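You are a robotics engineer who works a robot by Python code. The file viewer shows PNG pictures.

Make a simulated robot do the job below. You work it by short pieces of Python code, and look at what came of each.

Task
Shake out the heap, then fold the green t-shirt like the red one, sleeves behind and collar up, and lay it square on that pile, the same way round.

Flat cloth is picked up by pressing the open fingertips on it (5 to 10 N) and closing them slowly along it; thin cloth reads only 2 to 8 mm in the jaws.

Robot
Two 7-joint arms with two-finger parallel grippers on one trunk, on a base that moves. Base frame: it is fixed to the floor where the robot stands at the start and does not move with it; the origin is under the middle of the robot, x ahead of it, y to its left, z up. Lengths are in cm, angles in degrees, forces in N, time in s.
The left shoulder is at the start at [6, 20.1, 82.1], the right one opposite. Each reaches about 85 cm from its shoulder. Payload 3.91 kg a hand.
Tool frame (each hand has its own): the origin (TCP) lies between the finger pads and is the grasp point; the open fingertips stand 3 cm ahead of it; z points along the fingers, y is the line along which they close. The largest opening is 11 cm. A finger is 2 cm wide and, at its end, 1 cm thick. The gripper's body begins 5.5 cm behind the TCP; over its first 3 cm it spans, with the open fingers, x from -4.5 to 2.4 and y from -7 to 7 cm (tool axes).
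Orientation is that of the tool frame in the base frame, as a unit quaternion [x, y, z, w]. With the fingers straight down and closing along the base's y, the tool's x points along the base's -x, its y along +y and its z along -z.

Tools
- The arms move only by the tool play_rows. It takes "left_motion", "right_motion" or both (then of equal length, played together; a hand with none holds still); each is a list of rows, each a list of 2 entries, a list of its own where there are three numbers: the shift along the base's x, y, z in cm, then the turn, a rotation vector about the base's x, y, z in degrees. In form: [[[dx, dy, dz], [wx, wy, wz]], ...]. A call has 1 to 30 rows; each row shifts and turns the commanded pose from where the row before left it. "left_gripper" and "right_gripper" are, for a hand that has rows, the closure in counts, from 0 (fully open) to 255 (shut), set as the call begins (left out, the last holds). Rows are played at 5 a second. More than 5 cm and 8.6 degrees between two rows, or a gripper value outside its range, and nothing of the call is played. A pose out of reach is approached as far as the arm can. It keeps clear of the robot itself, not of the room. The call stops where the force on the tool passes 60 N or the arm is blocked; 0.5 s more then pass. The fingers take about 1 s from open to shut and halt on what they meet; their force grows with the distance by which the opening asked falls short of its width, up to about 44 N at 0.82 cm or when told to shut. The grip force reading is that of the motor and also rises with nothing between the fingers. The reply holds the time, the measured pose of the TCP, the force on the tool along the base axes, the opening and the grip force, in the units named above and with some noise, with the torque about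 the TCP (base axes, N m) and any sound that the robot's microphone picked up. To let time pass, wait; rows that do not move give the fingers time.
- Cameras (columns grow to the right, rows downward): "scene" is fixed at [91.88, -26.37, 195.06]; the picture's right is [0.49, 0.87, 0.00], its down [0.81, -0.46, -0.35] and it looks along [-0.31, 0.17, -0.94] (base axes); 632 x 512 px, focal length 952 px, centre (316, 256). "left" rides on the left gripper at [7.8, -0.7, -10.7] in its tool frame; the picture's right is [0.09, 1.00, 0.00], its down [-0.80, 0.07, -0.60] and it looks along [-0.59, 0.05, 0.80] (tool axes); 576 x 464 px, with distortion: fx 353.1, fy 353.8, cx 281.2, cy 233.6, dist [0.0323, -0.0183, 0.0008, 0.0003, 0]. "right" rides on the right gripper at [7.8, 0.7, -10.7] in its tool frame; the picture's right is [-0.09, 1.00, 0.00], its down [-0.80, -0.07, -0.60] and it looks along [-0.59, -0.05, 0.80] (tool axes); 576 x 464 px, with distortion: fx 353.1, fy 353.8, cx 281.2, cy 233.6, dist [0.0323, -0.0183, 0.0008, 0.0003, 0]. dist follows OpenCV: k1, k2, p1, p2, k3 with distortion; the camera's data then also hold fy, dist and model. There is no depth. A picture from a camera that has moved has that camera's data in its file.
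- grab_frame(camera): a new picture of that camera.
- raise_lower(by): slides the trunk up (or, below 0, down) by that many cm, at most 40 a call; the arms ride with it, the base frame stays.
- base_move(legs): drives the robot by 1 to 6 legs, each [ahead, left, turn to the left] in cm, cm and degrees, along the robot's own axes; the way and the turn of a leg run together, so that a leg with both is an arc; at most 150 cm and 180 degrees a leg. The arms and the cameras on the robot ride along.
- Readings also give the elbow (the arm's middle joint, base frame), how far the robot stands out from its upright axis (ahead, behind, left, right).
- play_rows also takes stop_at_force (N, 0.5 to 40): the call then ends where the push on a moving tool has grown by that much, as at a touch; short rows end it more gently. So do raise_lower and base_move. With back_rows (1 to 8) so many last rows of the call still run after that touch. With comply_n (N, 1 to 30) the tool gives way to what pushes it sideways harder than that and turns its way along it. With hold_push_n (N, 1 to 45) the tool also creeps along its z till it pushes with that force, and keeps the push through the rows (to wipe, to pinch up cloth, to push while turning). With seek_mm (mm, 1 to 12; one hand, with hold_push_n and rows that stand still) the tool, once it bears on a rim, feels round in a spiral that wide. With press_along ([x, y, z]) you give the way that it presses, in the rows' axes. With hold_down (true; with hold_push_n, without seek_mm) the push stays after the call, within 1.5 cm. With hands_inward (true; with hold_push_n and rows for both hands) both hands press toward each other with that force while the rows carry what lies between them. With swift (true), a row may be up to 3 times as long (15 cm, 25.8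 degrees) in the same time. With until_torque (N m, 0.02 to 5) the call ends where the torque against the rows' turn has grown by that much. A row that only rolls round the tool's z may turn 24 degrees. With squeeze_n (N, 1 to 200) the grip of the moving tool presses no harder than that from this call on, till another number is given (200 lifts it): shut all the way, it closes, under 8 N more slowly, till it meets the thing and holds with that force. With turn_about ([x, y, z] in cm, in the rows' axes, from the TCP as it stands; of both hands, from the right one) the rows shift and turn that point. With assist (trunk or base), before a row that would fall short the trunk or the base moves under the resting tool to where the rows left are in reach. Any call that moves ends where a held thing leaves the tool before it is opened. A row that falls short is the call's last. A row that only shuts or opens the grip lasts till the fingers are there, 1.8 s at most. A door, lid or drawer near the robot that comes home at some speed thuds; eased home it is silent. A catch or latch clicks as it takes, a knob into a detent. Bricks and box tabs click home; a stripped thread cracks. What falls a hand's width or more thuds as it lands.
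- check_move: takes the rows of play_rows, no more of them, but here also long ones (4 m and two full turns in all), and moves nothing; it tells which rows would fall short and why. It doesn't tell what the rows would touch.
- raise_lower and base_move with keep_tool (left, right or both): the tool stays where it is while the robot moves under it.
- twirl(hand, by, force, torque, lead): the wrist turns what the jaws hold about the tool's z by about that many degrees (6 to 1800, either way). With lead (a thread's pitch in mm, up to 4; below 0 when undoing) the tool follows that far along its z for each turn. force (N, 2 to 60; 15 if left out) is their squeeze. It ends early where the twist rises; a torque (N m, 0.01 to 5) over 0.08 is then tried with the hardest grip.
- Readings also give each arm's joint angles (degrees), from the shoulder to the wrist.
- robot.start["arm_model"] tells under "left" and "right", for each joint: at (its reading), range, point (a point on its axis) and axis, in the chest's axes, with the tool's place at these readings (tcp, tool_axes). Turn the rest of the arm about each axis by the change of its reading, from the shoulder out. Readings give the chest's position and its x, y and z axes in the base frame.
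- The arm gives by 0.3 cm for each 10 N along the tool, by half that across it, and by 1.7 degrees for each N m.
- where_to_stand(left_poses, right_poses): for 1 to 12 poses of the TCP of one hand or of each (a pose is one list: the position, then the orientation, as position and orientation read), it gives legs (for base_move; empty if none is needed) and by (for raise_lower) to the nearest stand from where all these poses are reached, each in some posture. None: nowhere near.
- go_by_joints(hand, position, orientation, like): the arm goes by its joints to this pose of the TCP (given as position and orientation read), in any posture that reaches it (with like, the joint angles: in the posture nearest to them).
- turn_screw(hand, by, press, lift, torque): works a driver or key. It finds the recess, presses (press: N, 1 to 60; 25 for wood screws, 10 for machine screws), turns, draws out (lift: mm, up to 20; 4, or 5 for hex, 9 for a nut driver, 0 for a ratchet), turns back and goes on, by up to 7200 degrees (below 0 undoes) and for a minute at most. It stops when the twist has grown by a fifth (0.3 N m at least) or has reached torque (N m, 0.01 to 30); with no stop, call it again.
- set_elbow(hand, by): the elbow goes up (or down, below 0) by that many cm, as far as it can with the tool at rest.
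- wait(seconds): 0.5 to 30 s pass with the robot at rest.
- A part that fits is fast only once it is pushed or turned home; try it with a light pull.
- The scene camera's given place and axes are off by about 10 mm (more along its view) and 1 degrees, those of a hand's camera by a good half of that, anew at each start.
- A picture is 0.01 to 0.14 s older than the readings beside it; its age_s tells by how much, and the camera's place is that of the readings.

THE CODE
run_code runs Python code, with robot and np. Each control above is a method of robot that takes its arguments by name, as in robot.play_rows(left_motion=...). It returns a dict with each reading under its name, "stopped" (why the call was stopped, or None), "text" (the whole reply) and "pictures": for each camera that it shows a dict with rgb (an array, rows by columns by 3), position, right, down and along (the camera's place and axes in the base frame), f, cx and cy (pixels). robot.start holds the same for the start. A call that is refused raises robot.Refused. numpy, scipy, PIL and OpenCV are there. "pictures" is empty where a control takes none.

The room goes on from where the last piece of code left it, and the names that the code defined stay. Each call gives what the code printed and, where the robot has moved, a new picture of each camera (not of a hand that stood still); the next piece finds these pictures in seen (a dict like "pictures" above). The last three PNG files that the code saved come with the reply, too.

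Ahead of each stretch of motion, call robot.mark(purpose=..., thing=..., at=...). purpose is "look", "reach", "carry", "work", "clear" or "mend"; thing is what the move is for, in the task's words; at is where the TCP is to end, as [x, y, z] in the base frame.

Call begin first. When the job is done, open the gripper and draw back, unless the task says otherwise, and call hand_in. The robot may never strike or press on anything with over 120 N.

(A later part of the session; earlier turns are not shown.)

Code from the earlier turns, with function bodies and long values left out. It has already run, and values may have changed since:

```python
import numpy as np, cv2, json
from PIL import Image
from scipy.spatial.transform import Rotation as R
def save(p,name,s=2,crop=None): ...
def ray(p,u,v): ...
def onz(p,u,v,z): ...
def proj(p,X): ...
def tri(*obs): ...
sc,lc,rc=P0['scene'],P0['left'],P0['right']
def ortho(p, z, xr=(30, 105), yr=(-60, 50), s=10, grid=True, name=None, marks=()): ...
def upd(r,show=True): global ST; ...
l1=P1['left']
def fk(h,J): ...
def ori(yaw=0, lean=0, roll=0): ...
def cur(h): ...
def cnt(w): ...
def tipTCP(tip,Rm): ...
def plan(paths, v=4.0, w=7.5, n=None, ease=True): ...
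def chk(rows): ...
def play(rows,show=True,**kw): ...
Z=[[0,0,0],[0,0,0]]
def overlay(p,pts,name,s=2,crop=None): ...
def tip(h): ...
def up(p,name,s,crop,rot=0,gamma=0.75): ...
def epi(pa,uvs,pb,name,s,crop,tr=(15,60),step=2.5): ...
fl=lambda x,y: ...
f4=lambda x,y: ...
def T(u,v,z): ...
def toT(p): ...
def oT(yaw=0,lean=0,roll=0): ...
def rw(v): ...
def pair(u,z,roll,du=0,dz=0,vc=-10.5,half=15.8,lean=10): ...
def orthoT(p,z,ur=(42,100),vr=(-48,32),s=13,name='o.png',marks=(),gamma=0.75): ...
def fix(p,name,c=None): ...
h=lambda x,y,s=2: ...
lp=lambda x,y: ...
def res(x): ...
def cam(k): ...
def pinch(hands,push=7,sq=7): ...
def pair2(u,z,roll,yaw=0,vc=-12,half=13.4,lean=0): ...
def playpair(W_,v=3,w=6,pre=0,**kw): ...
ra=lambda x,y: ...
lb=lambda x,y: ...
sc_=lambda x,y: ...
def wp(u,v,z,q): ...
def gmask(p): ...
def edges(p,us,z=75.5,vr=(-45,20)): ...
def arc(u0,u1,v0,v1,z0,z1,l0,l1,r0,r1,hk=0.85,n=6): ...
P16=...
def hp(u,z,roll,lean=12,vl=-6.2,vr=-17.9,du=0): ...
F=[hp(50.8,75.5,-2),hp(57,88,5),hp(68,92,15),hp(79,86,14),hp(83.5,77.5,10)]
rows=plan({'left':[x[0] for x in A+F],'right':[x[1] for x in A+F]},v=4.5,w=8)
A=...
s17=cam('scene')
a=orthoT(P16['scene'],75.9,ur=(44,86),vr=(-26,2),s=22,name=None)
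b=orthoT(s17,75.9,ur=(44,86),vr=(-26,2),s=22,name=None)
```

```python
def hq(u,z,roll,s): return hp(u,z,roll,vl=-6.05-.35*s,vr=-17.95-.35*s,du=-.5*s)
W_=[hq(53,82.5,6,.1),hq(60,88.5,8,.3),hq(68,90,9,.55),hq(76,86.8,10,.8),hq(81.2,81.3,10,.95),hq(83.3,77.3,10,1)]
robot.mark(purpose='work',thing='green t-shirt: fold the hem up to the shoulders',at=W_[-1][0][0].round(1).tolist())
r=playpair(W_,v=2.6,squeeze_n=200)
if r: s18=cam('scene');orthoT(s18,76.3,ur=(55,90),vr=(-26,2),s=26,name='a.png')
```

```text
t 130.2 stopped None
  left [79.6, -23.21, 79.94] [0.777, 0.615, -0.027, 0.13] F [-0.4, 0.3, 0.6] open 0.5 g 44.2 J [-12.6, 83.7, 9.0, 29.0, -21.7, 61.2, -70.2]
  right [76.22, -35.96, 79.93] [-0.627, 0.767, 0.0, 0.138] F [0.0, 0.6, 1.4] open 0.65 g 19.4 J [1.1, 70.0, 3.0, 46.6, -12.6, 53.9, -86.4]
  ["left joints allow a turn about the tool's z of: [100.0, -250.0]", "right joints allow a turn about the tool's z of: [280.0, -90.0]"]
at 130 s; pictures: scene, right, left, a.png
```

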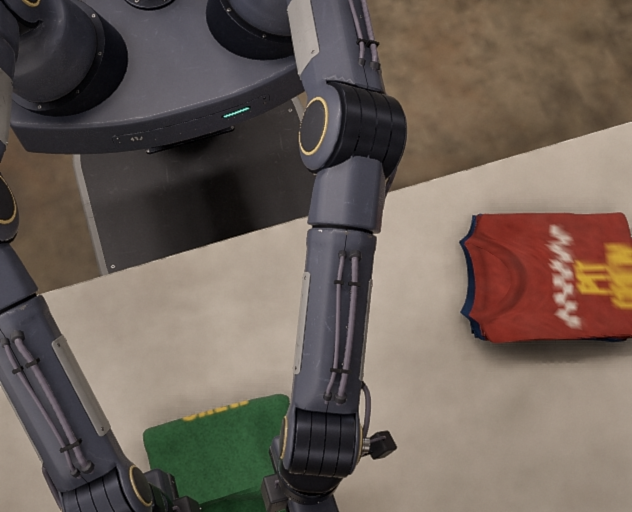

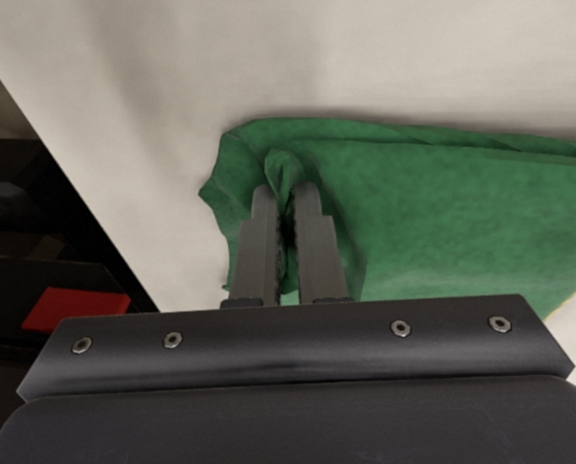

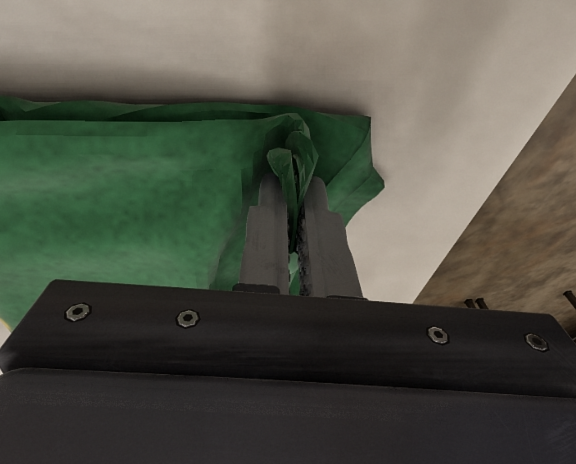

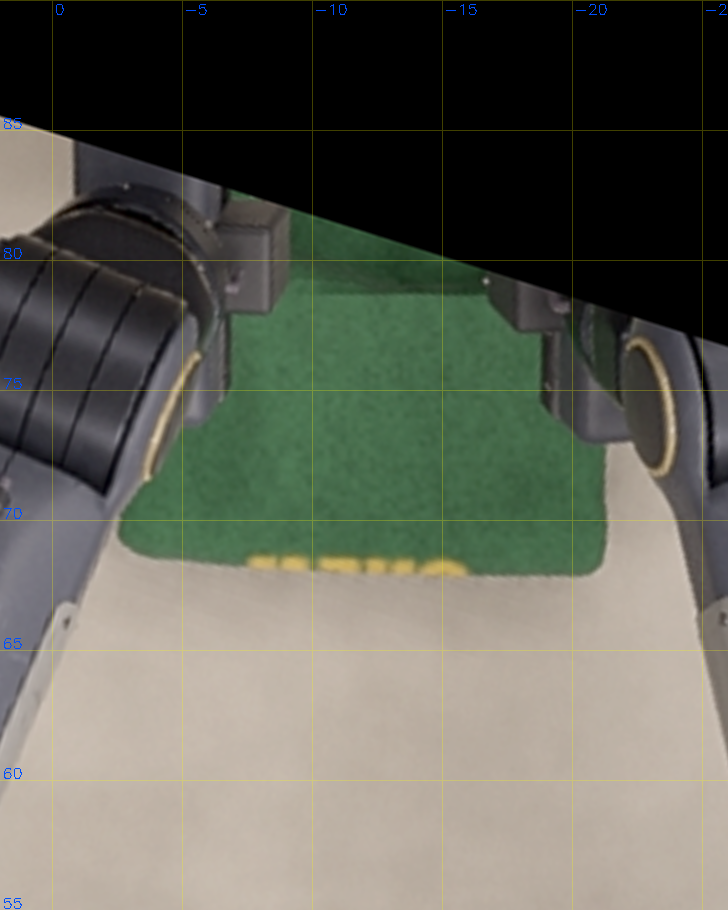

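```python
P18={k:cam(k) for k in('left','right')}
up(P18['left'],'a.png',5,(170,90,400,300),0,0.55)
up(P18['right'],'b.png',5,(185,100,415,310),0,0.6)
up(s18,'c.png',7,(135,385,305,512),0,0.55)
print('shoulder L',toT(onz(P18['left'],370,117,75.8)),'neck L',toT(onz(P18['left'],384,184,75.6)),'shoulder R',toT(onz(P18['right'],222,134,75.8)),'neck R',toT(onz(P18['right'],199,192,75.6)))
print('edge', toT(onz(P18['left'],243,190,77)),toT(onz(P18['left'],212,270,77)),toT(onz(P18['right'],365,265,77)))
```

```text
shoulder L [86.52 -3.3  75.8 ] neck L [88.51 -7.19 75.6 ] shoulder R [ 85.71 -21.09  75.8 ] neck R [ 87.9 -17.3  75.6]
edge [81.14 -6.09 77.  ] [ 79.54 -11.78  77.  ] [ 78.81 -13.74  77.  ]
at 130 s; pictures: a.png, b.png, c.png
```

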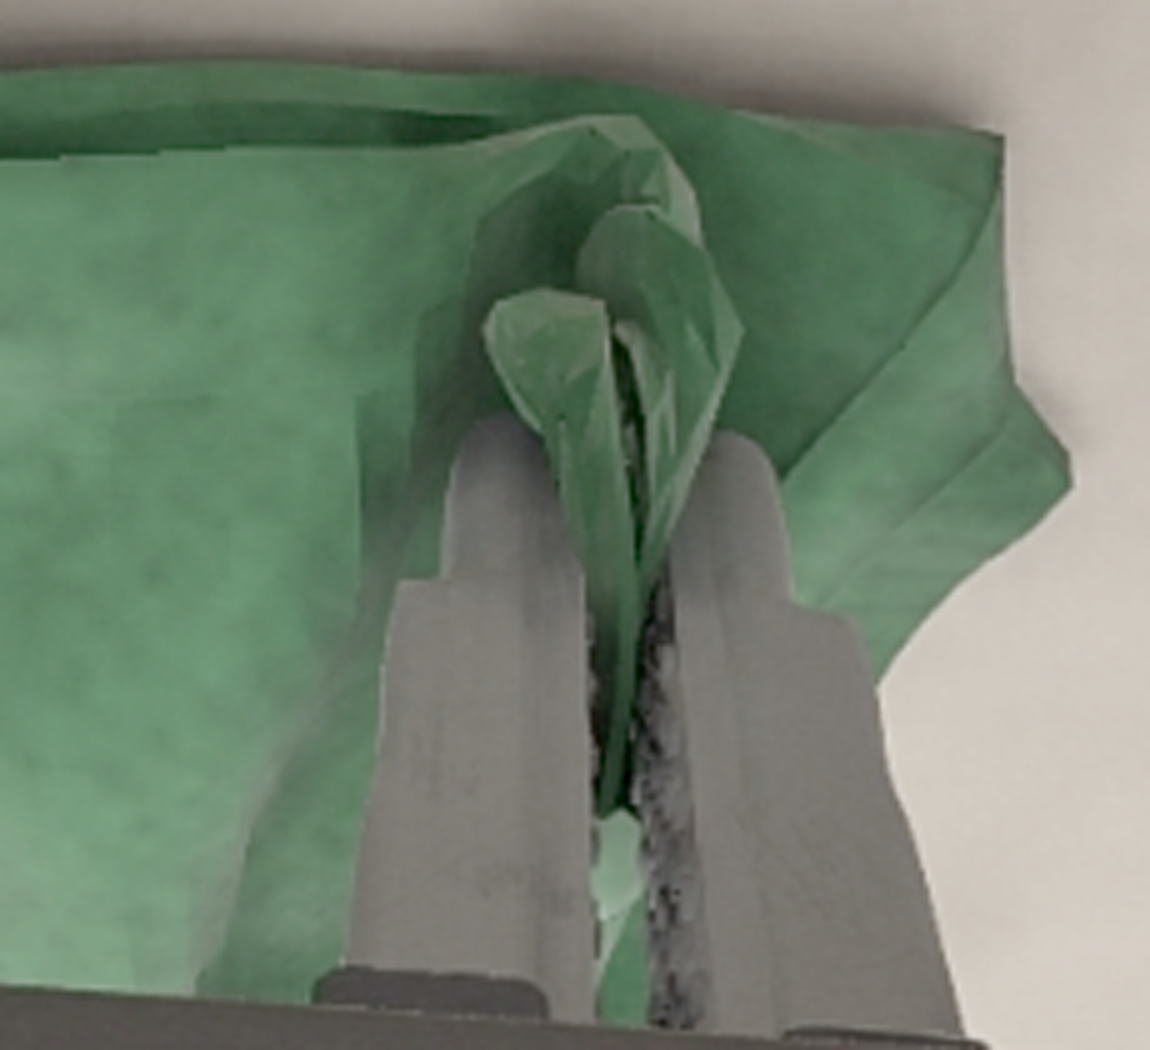

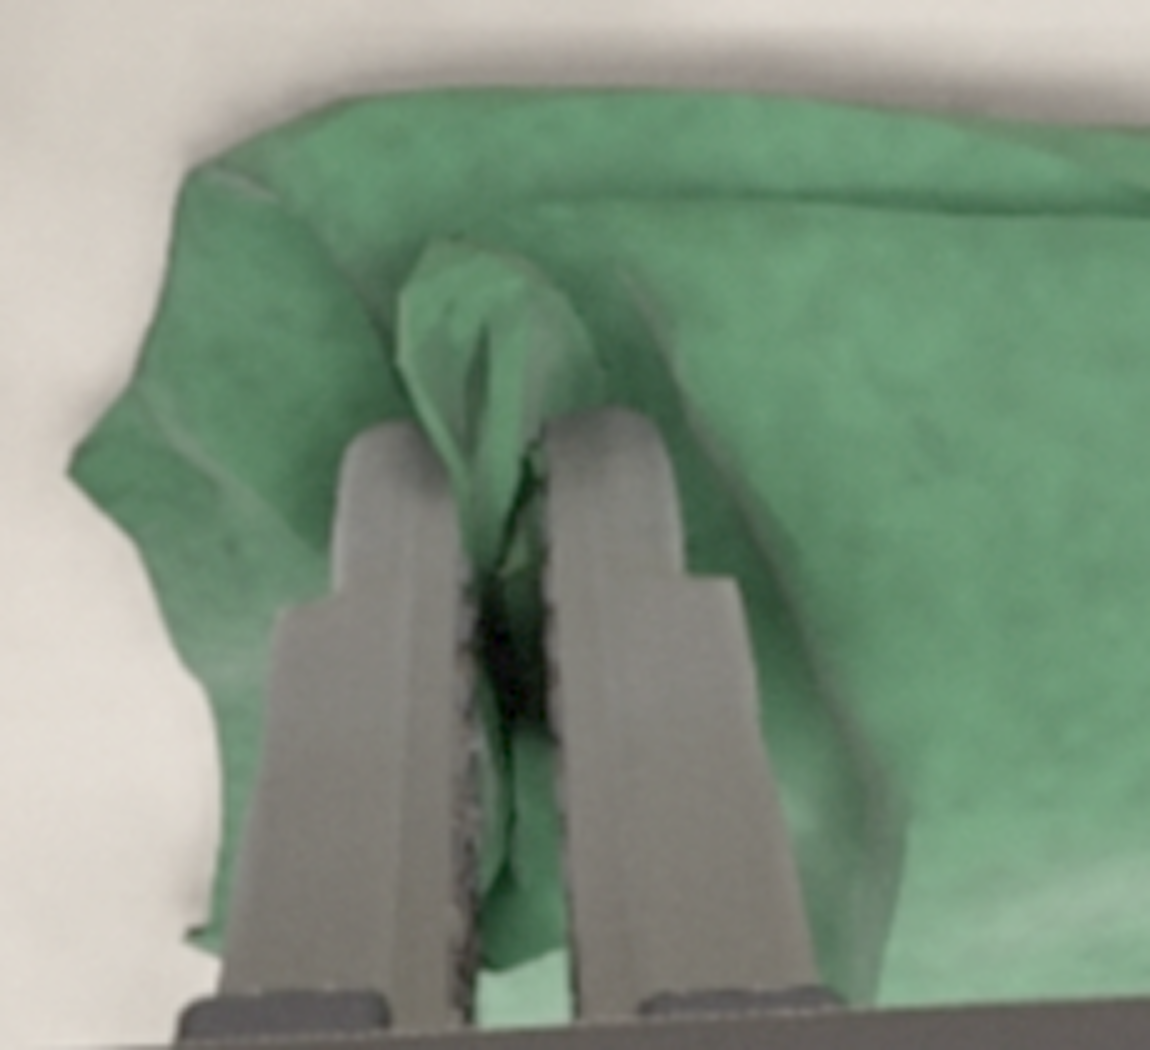

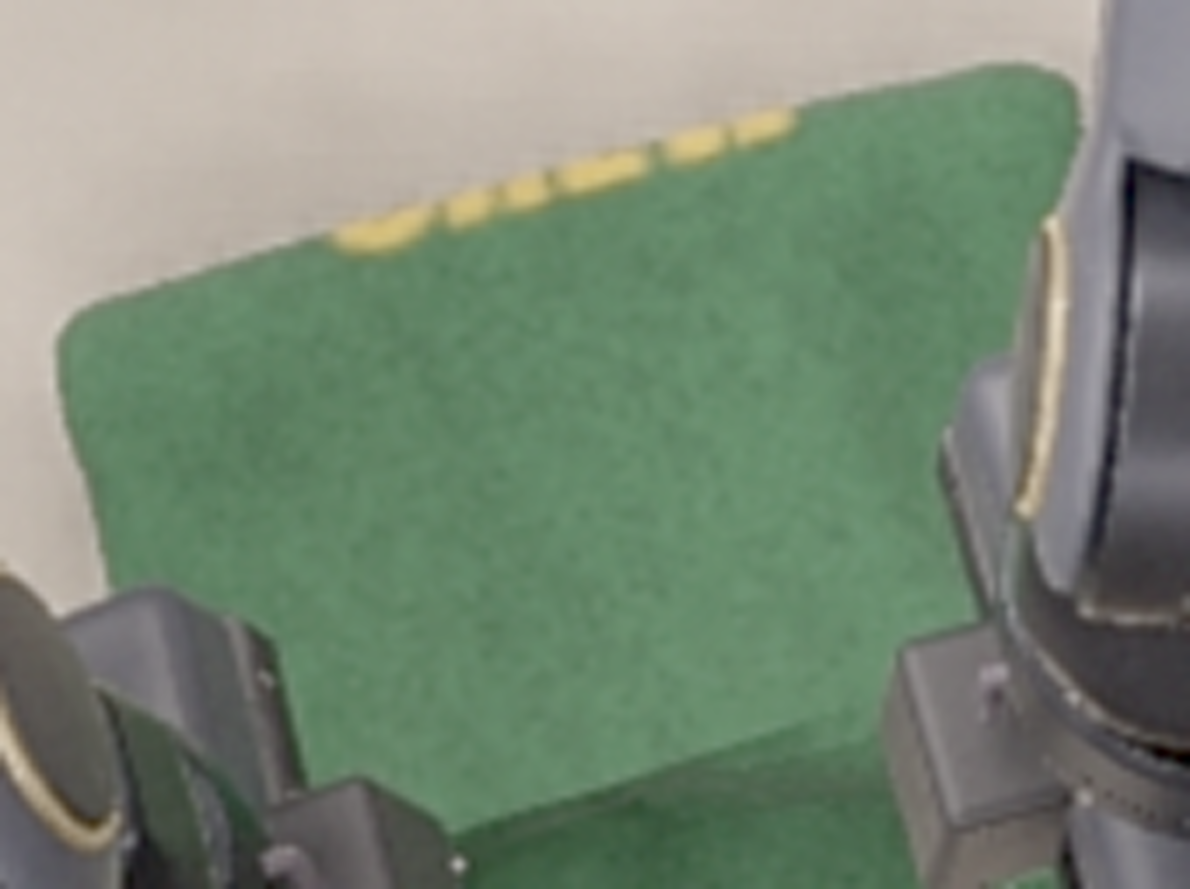

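```python
W_=[hq(82.4,79.5,9,1),hq(81.2,79.0,8,1),hq(81.2,77.5,8,1)]
robot.mark(purpose='work',thing='green t-shirt: set the fold to the length of the red one',at=W_[-1][0][0].round(1).tolist())
r=playpair(W_,v=1.3)
s19=cam('scene');a=orthoT(s18,76.5,ur=(60,88),vr=(-24,0),s=24,name=None);b=orthoT(s19,76.5,ur=(60,88),vr=(-24,0),s=24,name=None)
Image.fromarray(np.hstack([a,b])).save('a.png')
```

```text
t 132.3 stopped None
  left [77.73, -22.83, 80.41] [0.777, 0.617, -0.037, 0.119] F [0.1, -0.1, 0.0] open 0.5 g 44.5 J [-12.5, 79.6, 8.8, 36.9, -21.4, 59.4, -68.1]
  right [74.48, -35.63, 80.46] [-0.629, 0.768, 0.012, 0.121] F [0.0, -0.2, 1.4] open 0.65 g 18.9 J [0.7, 67.4, 2.6, 50.8, -12.9, 54.7, -85.4]
  ["left joints allow a turn about the tool's z of: [110.0, -260.0]", "right joints allow a turn about the tool's z of: [280.0, -100.0]"]
at 132 s; pictures: scene, right, left, a.png
```

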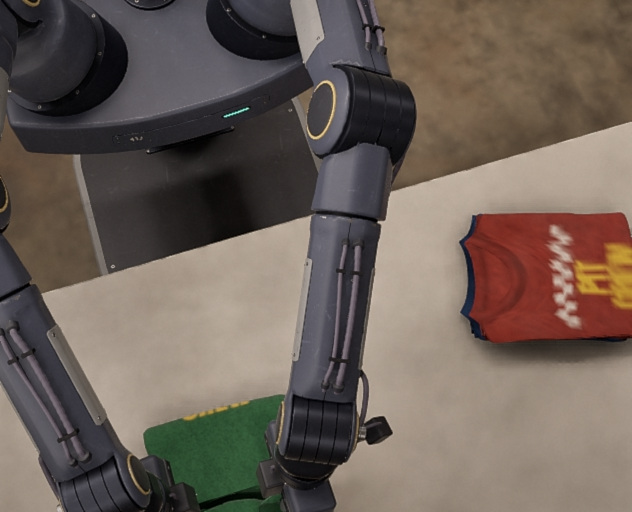

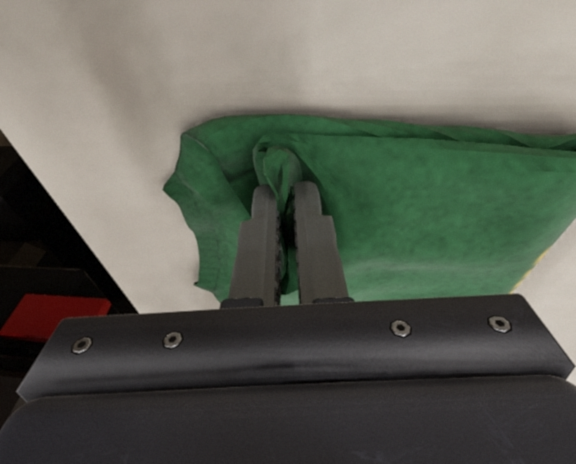

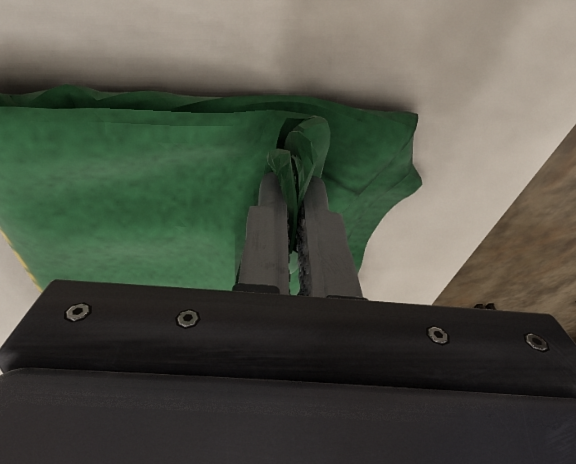

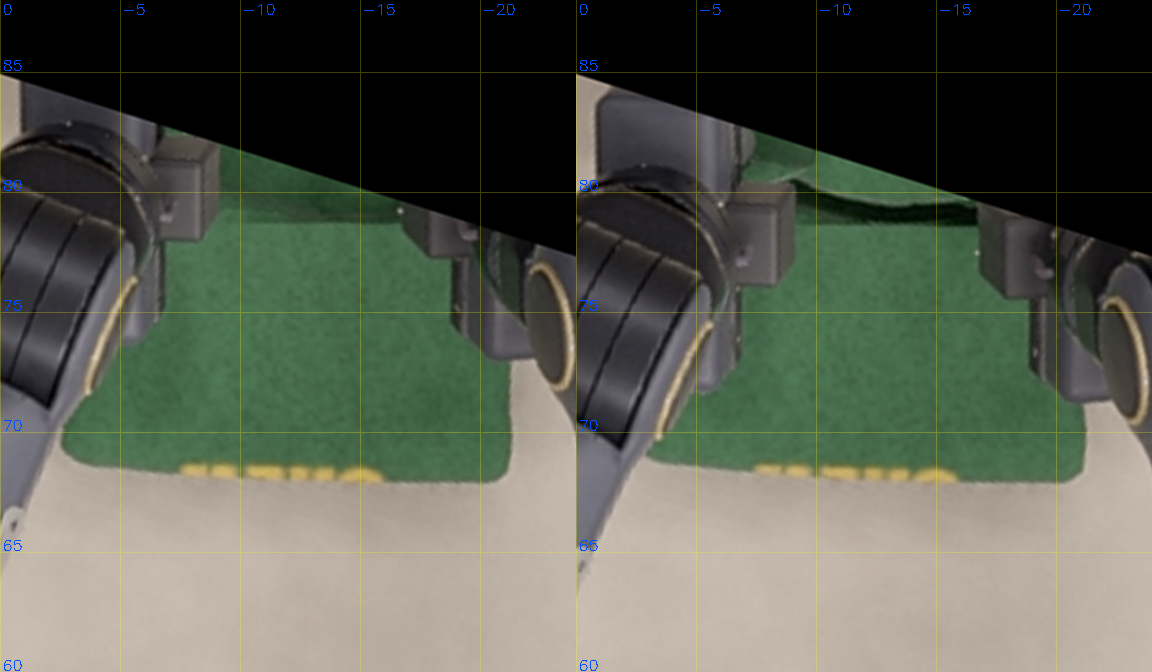

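```python
W_=[hq(83.2,77.5,10,1)]
r=playpair(W_,v=1.2,show=False)
robot.mark(purpose='clear',thing='hem of the green t-shirt',at=T(62,-4,86).round(1).tolist())
upd(robot.play_rows(left_motion=[Z]*2,right_motion=[Z]*2,left_gripper=cnt(2.6),right_gripper=cnt(2.6)),False)
W_=[hq(85.3,77.9,17,1),hq(87,80,23,1),hq(85,86,25,1),hp(72,88,32,vl=-5,vr=-19),hp(63,83,40,vl=-5.8,vr=-18.2)]
r=playpair(W_,v=2.8)
P20={k:cam(k) for k in('left','right','scene')}
orthoT(P20['scene'],76.5,ur=(55,90),vr=(-26,2),s=26,name='a.png');
```

```text
t 137.9 stopped None
  left [58.56, -18.08, 85.35] [0.752, 0.554, 0.139, 0.33] F [-0.2, 0.2, -0.7] open 2.59 g 0.0 J [-64.2, 59.9, -44.9, 117.4, -25.1, -17.8, -29.1]
  right [55.73, -31.4, 85.27] [-0.614, 0.706, -0.205, 0.288] F [0.0, -0.1, 0.0] open 2.56 g 0.1 J [-20.5, 37.0, -22.9, 126.3, -15.7, -20.9, -78.2]
  ["left joints allow a turn about the tool's z of: [120.0, -360.0]", "right joints allow a turn about the tool's z of: [360.0, -110.0]"]
at 138 s; pictures: scene, right, left, a.png
```

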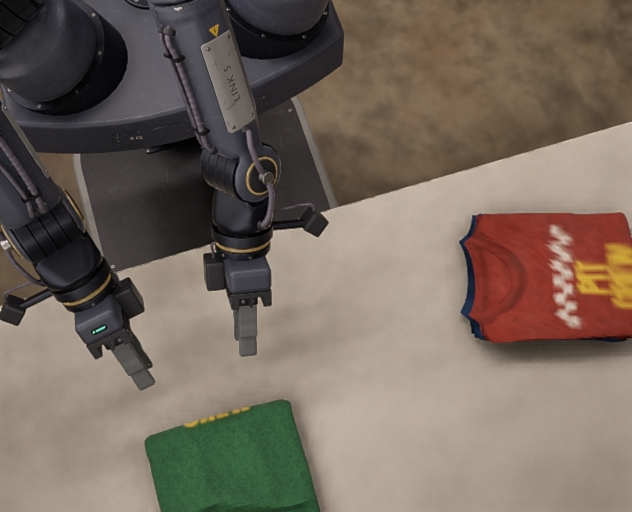

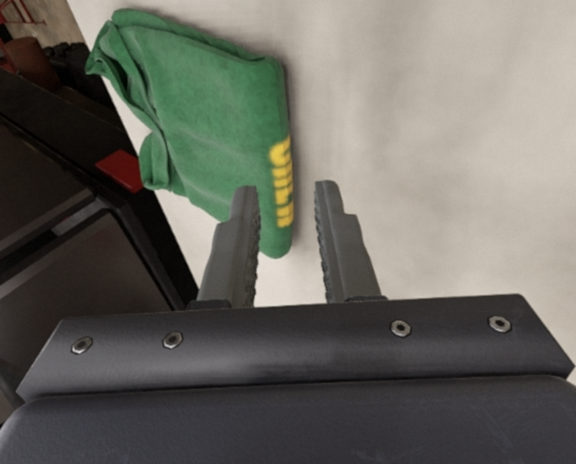

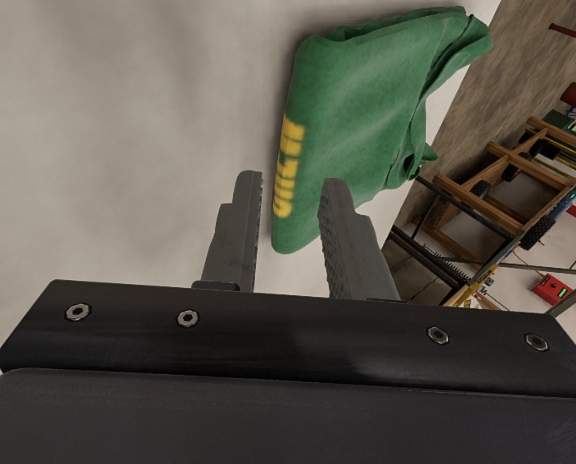

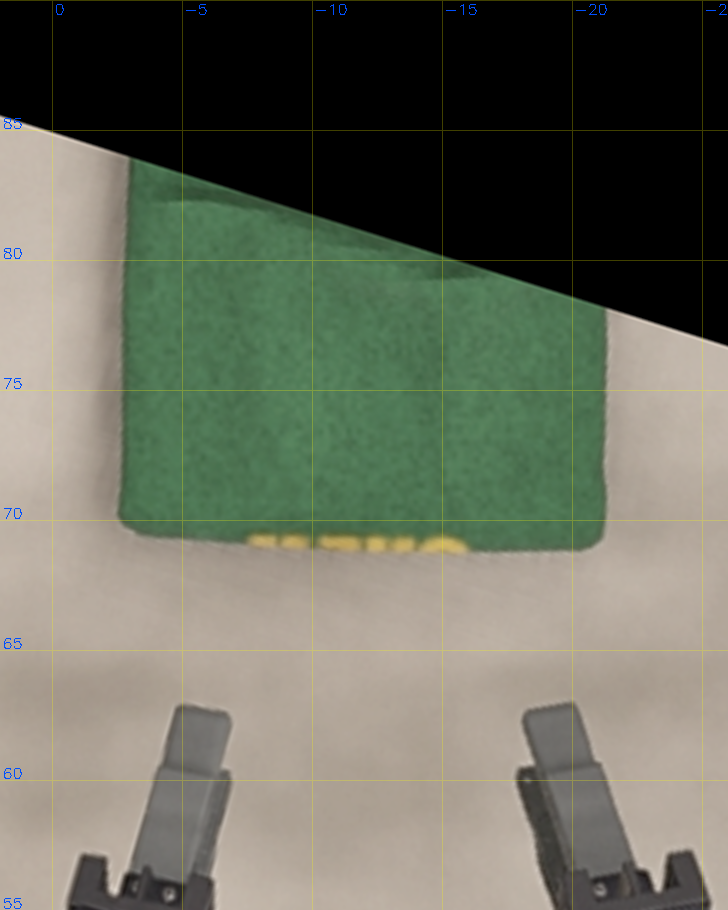

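```python
up(P20['left'],'a.png',4,(250,0,510,270),1,0.55)
up(P20['right'],'b.png',4,(70,0,330,270),3,0.7)
L_,R_,S_=P20['left'],P20['right'],P20['scene']
for nm,o in [('W end',[(L_,290,124),(R_,287,222),(S_,249,408)]),('C end',[(L_,278,213),(R_,278,146),(S_,186,425)])]:
    X,e=tri(*o);print(nm,toT(X),e)
scf=fix(sc,'scene');l1f=fix(l1,'left')
for nm,o in [('near collar',[(scf,*h(962,430)),(l1f,*lp(497,102))]),('near fold',[(scf,625,213),(l1f,*lp(1120,445))]),('far collar',[(scf,486,341),(l1f,*lp(100,785))]),('neck n',[(scf,*h(930,485)),(l1f,*lp(322,252))]),('neck f',[(scf,*h(938,630)),(l1f,*lp(97,625))])]:
    X,e=tri(*o);print(nm,toT(X),e)
print('far fold',[toT(onz(l1f,*lp(655,997),z)) for z in(77.5,78,78.5)])
a=orthoT(scf,78,ur=(48,84),vr=(16,54),s=16,name=None);b=orthoT(l1f,78,ur=(48,84),vr=(16,54),s=16,name=None)
Image.fromarray(np.hstack([a,b])).save('c.png')
```

```text
W end [69.14 -7.7  76.46] [0.27, 0.15, 0.19]
C end [ 68.88 -15.7   76.72] [0.36, 0.26, 0.17]
near collar [53.67 29.32 76.8 ] [0.15, 0.15]
near fold [59.62 47.52 77.94] [0.06, 0.06]
far collar [70.6  23.53 78.86] [0.27, 0.27]
neck n [57.08 25.65 78.01] [0.01, 0.01]
neck f [66.53 22.72 77.89] [0.07, 0.07]
far fold [array([76.24, 42.86, 77.5 ]), array([76.  , 42.51, 78.  ]), array([75.76, 42.16, 78.5 ])]
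at 138 s; pictures: a.png, b.png, c.png
```

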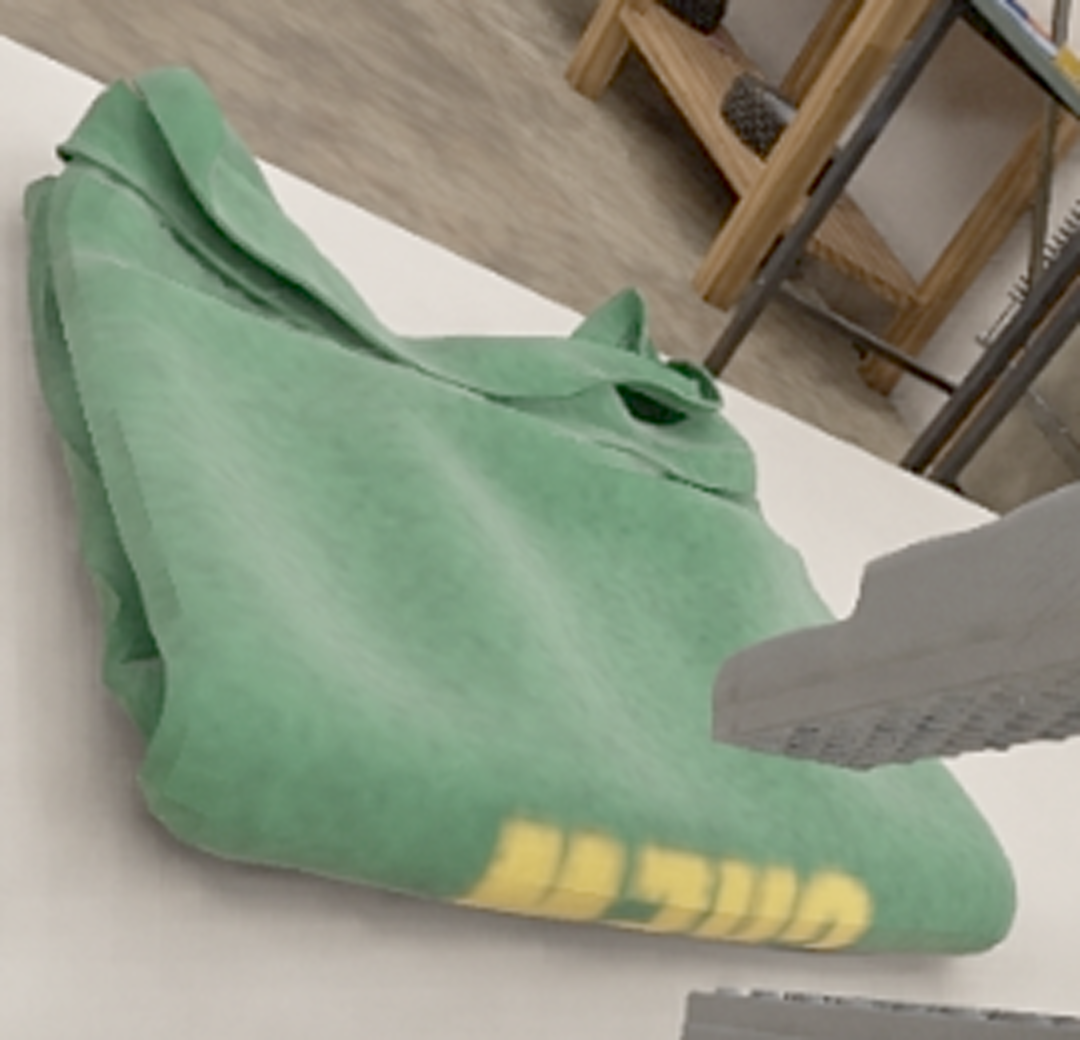

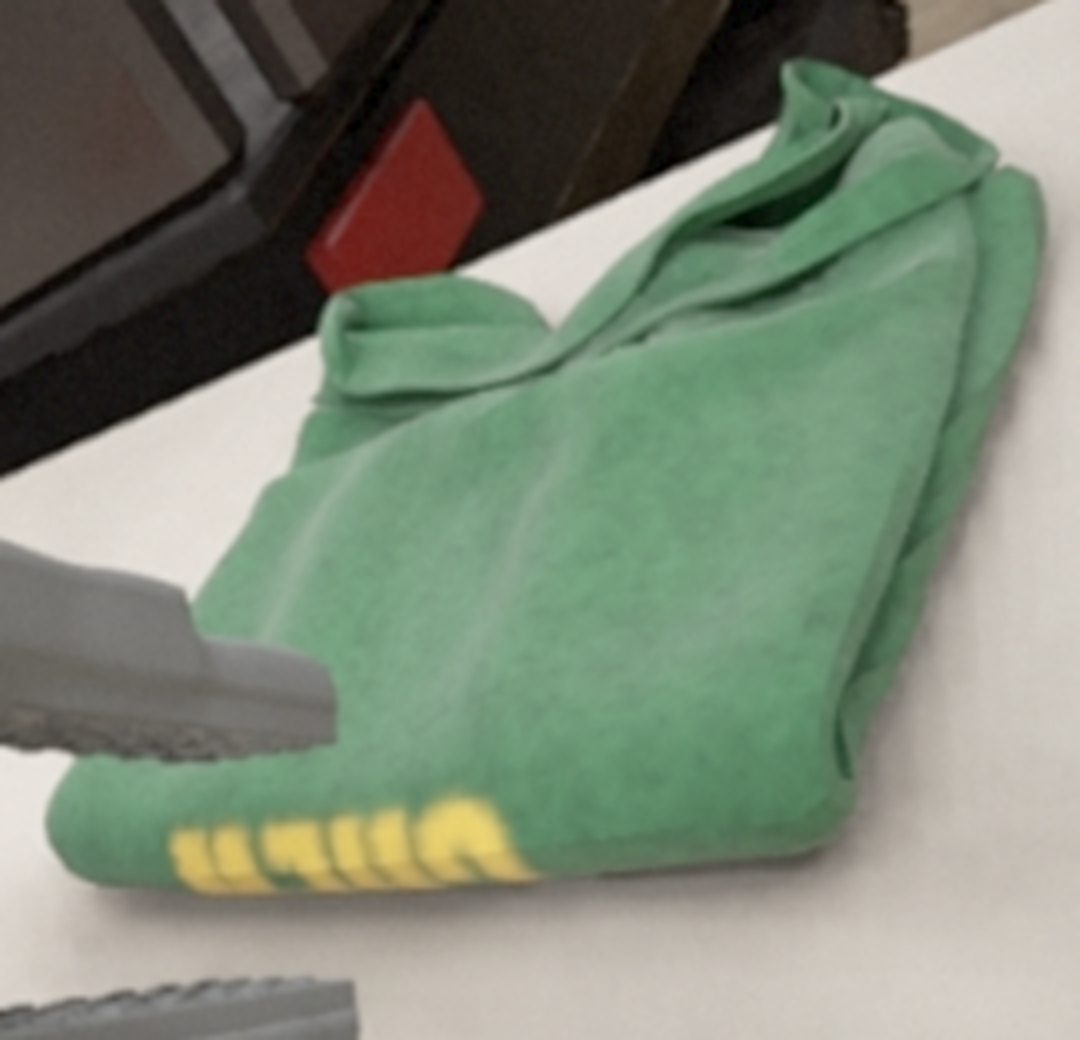

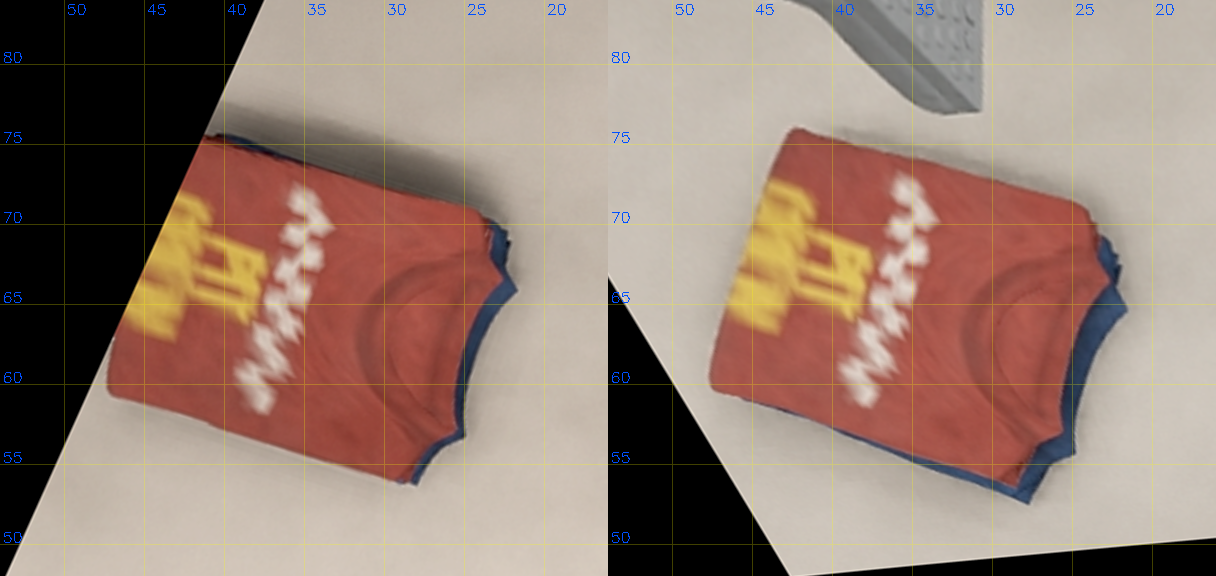

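```python
LL,LR=30,-6; HL,HR=5.2,6.2
def hands(u,v,z,yaw,roll,ll=None,lr=None):
    ll=LL if ll is None else ll;lr=LR if lr is None else lr
    b=np.array([-np.sin(np.radians(yaw)),np.cos(np.radians(yaw))])
    Y=R.from_euler('z',yaw-12.3,degrees=True);Ro=R.from_euler('y',-roll,degrees=True)
    ql=Y*Ro*ori(-90,ll,0);qr=Y*Ro*ori(90,lr,0)
    return wp(u+HL*b[0],v+HL*b[1],z,ql),wp(u-HR*b[0],v-HR*b[1],z,qr)
print((hands(60,0,80,0,40,12,12)[0][1]*oT(-90,12,40).inv()).magnitude())
def test(W_,lab=''):
    rows={'left_motion':[],'right_motion':[]}
    for i,hn in enumerate(('left','right')):
        p,q=cur(hn)
        for w_ in W_:
            p2,q2=w_[i];rows[hn+'_motion'].append([(p2-p).tolist(),np.degrees((q2*q.inv()).as_rotvec()).tolist()]);p,q=p2,q2
    print(lab,robot.check_move(**rows)['text'])
PA=np.array([np.sin(np.radians(17)),np.cos(np.radians(17))]);PF=np.array([67.75,44.95])
def pl(s,z,roll,du=0,dv=0):
    p=PF+s*PA;return hands(p[0]+du,p[1]+dv,z,73,roll)
for D in(20,26):
    for ro in(60,75):
        test([hands(39+D,-12,80,0,ro),hands(45+D,-12,76,0,ro),hands(50+D,-12,88,0,35),hands(55+D,-12,100,0,0)],f'D{D} r{ro}')
for vR in(35,45,55):
    dv=-(vR+4)
    test([hands(70,-12,100,0,0),hands(66,-15,102,36,0),pl(-22,101,0,0,dv),pl(-19,96,-8,0,dv),pl(-12,90,-22,0,dv),pl(-6,84,-36,0,dv),pl(-3,80,-45,0,dv),pl(3,84,-45,0,dv)],f'vR{vR}')
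```

```text
2.3876248941963686e-16
D20 r60 every row is in reach
D20 r75 every row is in reach
D26 r60 left hand would fall short: row 4 (row 4: joint 4 at its end (1 is at the shoulder); short by 0.6 cm and 2.0 degrees; the last pose is in reach with the trunk moved by 5.0 cm; with assist the robot looks for a place from which the rows are in reach)
right hand would fall short: row 4 (row 4: joint 4 at its end (1 is at the shoulder); short by 0.8 cm and 2.0 degrees; the last pose is in reach with the trunk moved by 5.0 cm; with assist the robot looks for a place from which the rows are in reach)
D26 r75 left hand would fall short: row 4 (row 4: joint 4 at its end (1 is at the shoulder); short by 0.6 cm and 2.0 degrees; the last pose is in reach with the trunk moved by 5.0 cm; with assist the robot looks for a place from which the rows are in reach)
right hand would fall short: row 4 (row 4: joint 4 at its end (1 is at the shoulder); short by 0.8 cm and 2.0 degrees; the last pose is in reach with the trunk moved by 5.0 cm; with assist the robot looks for a place from which the rows are in reach)
vR35 right hand would fall short: row 6, 7, 8 (row 6: joint 4 at its end (1 is at the shoulder); short by 0.8 cm and 1.0 degrees; no clear posture reaches the last pose from here; it does with the base 14.1 cm ahead and 14.1 to the left; with assist the robot looks for a place from which the rows are in reach)
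vR45 right hand would fall short: row 8 (row 8: joint 4 at its end (1 is at the shoulder); short by 7.2 cm and 0.0 degrees; no clear posture reaches the last pose from here; it does with the base 7.1 cm ahead and 7.1 to the left; it does with the tool turned by [12.0, -22.0, 17.0] degrees about the base axes; with assist the robot looks for a place from which the rows are in reach)
vR55 every row is in reach
at 138 s; pictures: scene
```

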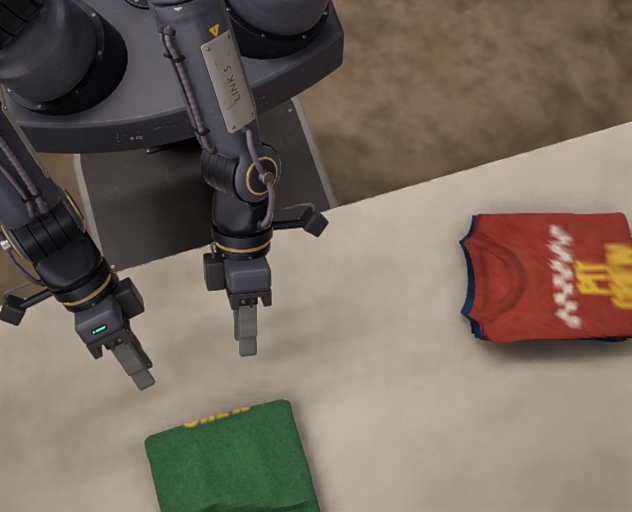

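```python
W_=[hp(71,83,22,vl=-6,vr=-18),hp(76.3,80,6,vl=-6,vr=-18),hp(76.8,76.8,4,vl=-6,vr=-18)]
robot.mark(purpose='reach',thing='folded green t-shirt',at=W_[-1][0][0].round(1).tolist())
r=playpair(W_,v=2.8,left_gripper=cnt(4.5),right_gripper=cnt(4.5),show=False)
robot.mark(purpose='work',thing='folded green t-shirt: slide its fold over the table edge',at=(W_[-1][0][0]+T(-26.3,0,0)).round(1).tolist())
rows=[Z]*4+[rw(T(-.6,0,0))]+[rw(T(-1.25,0,0))]*4+[rw(T(-.6,0,0))]
r=upd(robot.play_rows(left_motion=rows,right_motion=rows,hold_push_n=4,press_along=[0,0,-1]))
print(toT(tip('left')),toT(tip('right')))
s21=cam('scene');orthoT(s21,76.3,ur=(55,90),vr=(-26,2),s=26,name='a.png');
```

```text
t 142.6 stopped None
  left [67.73, -20.24, 79.12] [0.776, 0.622, -0.059, 0.091] F [1.5, 0.1, 3.8] open 4.5 g 0.2 J [-11.0, 66.3, 10.7, 70.4, -26.9, 45.2, -56.4]
  right [64.8, -33.14, 79.39] [-0.627, 0.771, 0.04, 0.104] F [1.6, -0.1, 3.7] open 4.43 g 0.0 J [0.8, 55.6, 1.7, 79.0, -13.8, 42.2, -81.1]
  ["left joints allow a turn about the tool's z of: [130.0, -270.0]", "right joints allow a turn about the tool's z of: [300.0, -120.0]"]
[70.68 -5.96 76.19] [ 70.57 -17.94  76.46]
at 143 s; pictures: scene, right, left, a.png
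```

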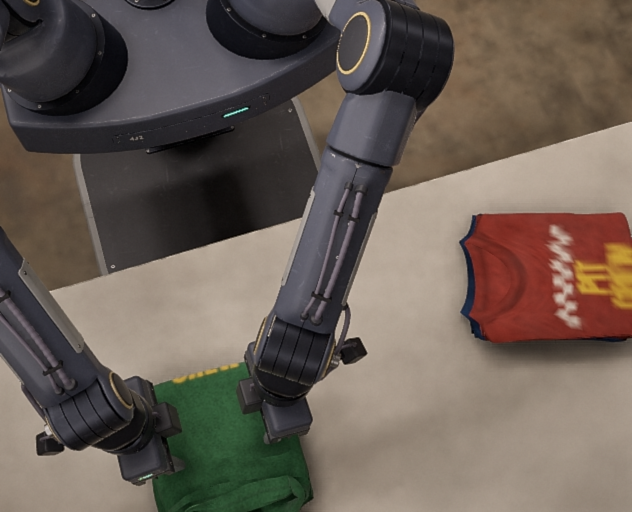

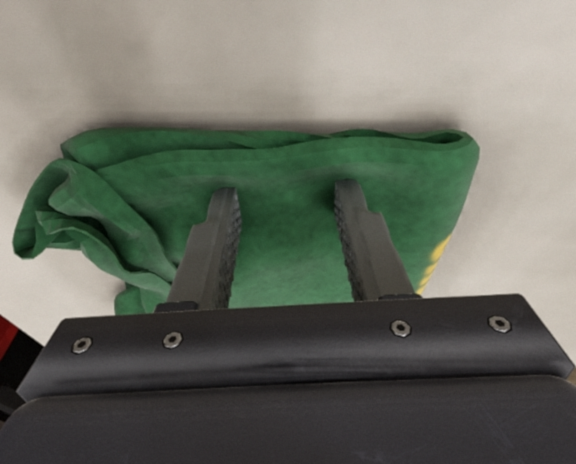

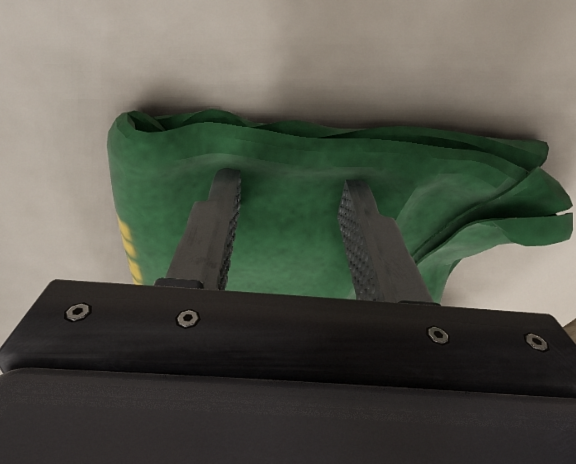

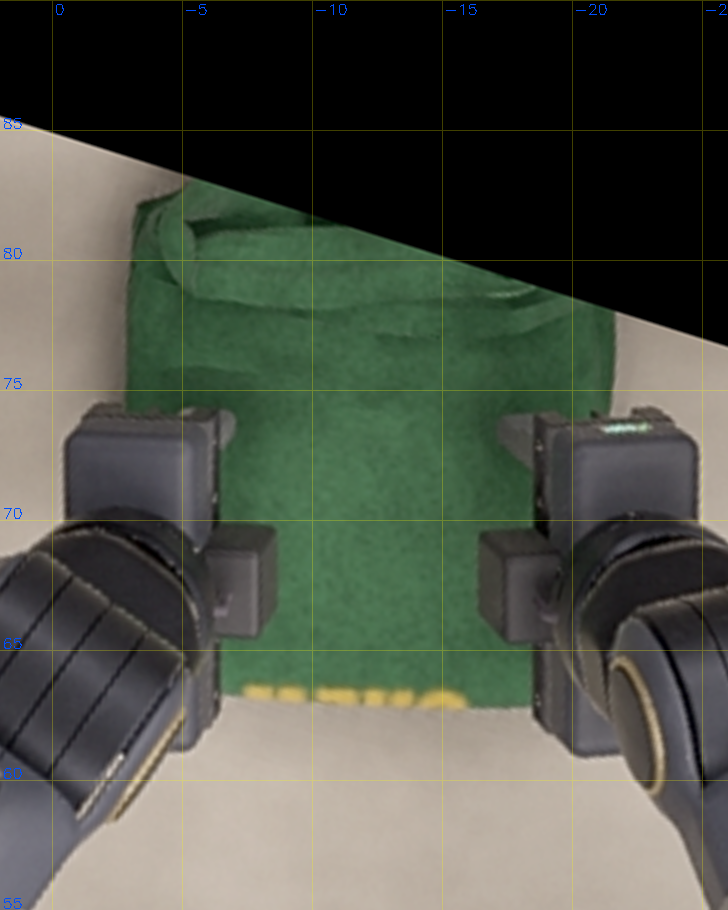

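```python
r=upd(robot.base_move(legs=[[-20.8,0,0]]))
print(toT(tip('left')),toT(tip('right')),r['robot x, y, heading'])
s22=cam('scene');orthoT(s22,76.3,ur=(36,70),vr=(-26,2),s=26,name='a.png');
```

```text
t 150.0 stopped None
  left [47.27, -15.77, 79.17] [0.776, 0.622, -0.059, 0.091] F [1.0, 0.0, 2.7] open 4.5 g 0.1 J [-11.0, 66.2, 10.7, 70.4, -26.9, 45.3, -56.4]
  right [44.36, -28.64, 79.43] [-0.627, 0.771, 0.04, 0.104] F [0.7, -0.3, 3.2] open 4.43 g 0.0 J [0.8, 55.6, 1.7, 79.0, -13.8, 42.3, -81.1]
[49.74 -5.95 76.24] [ 49.64 -17.9   76.5 ] [-8.93, -1.73, -12.2]
at 150 s; pictures: scene, right, left, a.png
```

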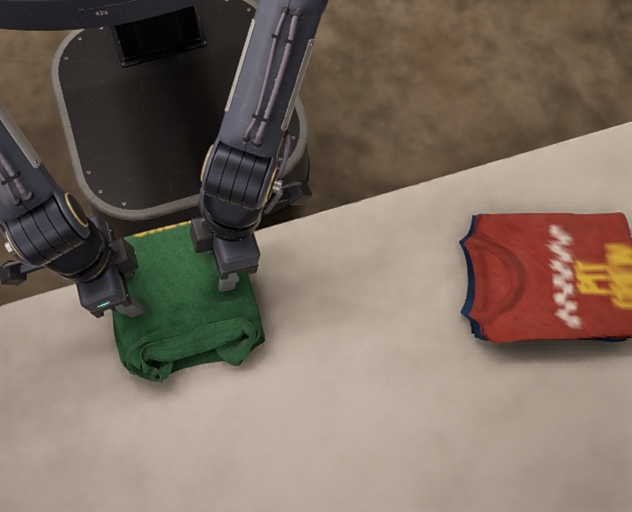

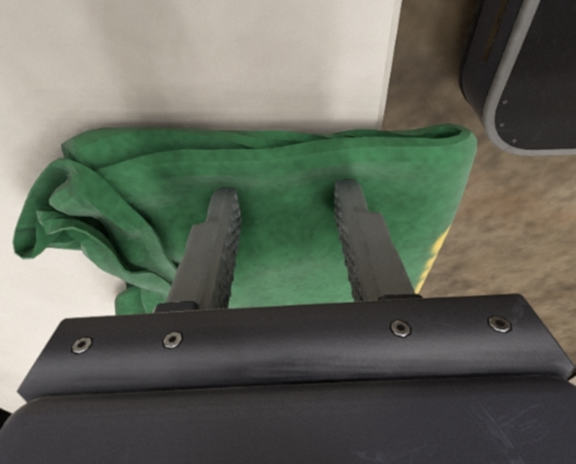

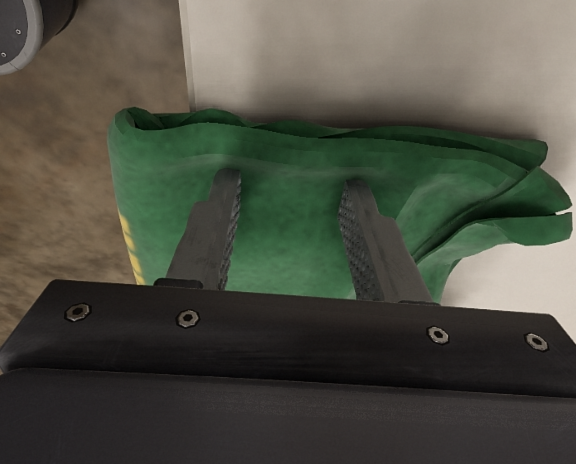

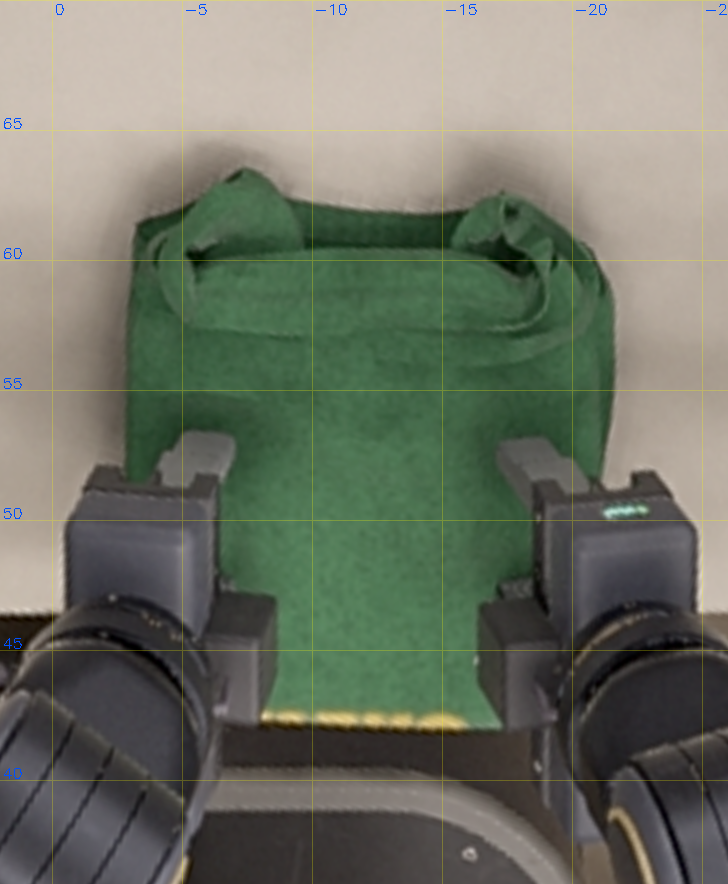

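```python
P22={k:cam(k) for k in('left','right')}
up(s22,'a.png',7,(100,285,280,400),2,0.5)
up(P22['left'],'b.png',5,(376,110,576,310),0,0.5)
up(P22['right'],'c.png',5,(0,110,220,330),0,0.6)
for nm,p,uv in [('L shoulder',P22['left'],(548,145)),('L lobe1',P22['left'],(571,205)),('L lobe2',P22['left'],(572,235)),('R lobe',P22['right'],(15,250)),('R sh',P22['right'],(62,148))]:
    print(nm,[toT(onz(p,*uv,z)).tolist() for z in(76,77,78,79,80)])
```

```text
L shoulder [[60.26, -2.98, 76.0], [59.24, -2.36, 77.0], [58.21, -1.74, 78.0], [57.19, -1.12, 79.0], [56.16, -0.5, 80.0]]
L lobe1 [[63.78, -6.22, 76.0], [62.46, -5.33, 77.0], [61.15, -4.45, 78.0], [59.83, -3.56, 79.0], [58.52, -2.67, 80.0]]
L lobe2 [[65.47, -8.36, 76.0], [64.02, -7.3, 77.0], [62.56, -6.24, 78.0], [61.11, -5.17, 79.0], [59.65, -4.11, 80.0]]
R lobe [[66.53, -13.92, 76.0], [65.09, -15.16, 77.0], [63.66, -16.4, 78.0], [62.22, -17.64, 79.0], [60.79, -18.88, 80.0]]
R sh [[59.48, -20.96, 76.0], [58.6, -21.63, 77.0], [57.73, -22.31, 78.0], [56.86, -22.99, 79.0], [55.99, -23.67, 80.0]]
at 150 s; pictures: a.png, b.png, c.png
```

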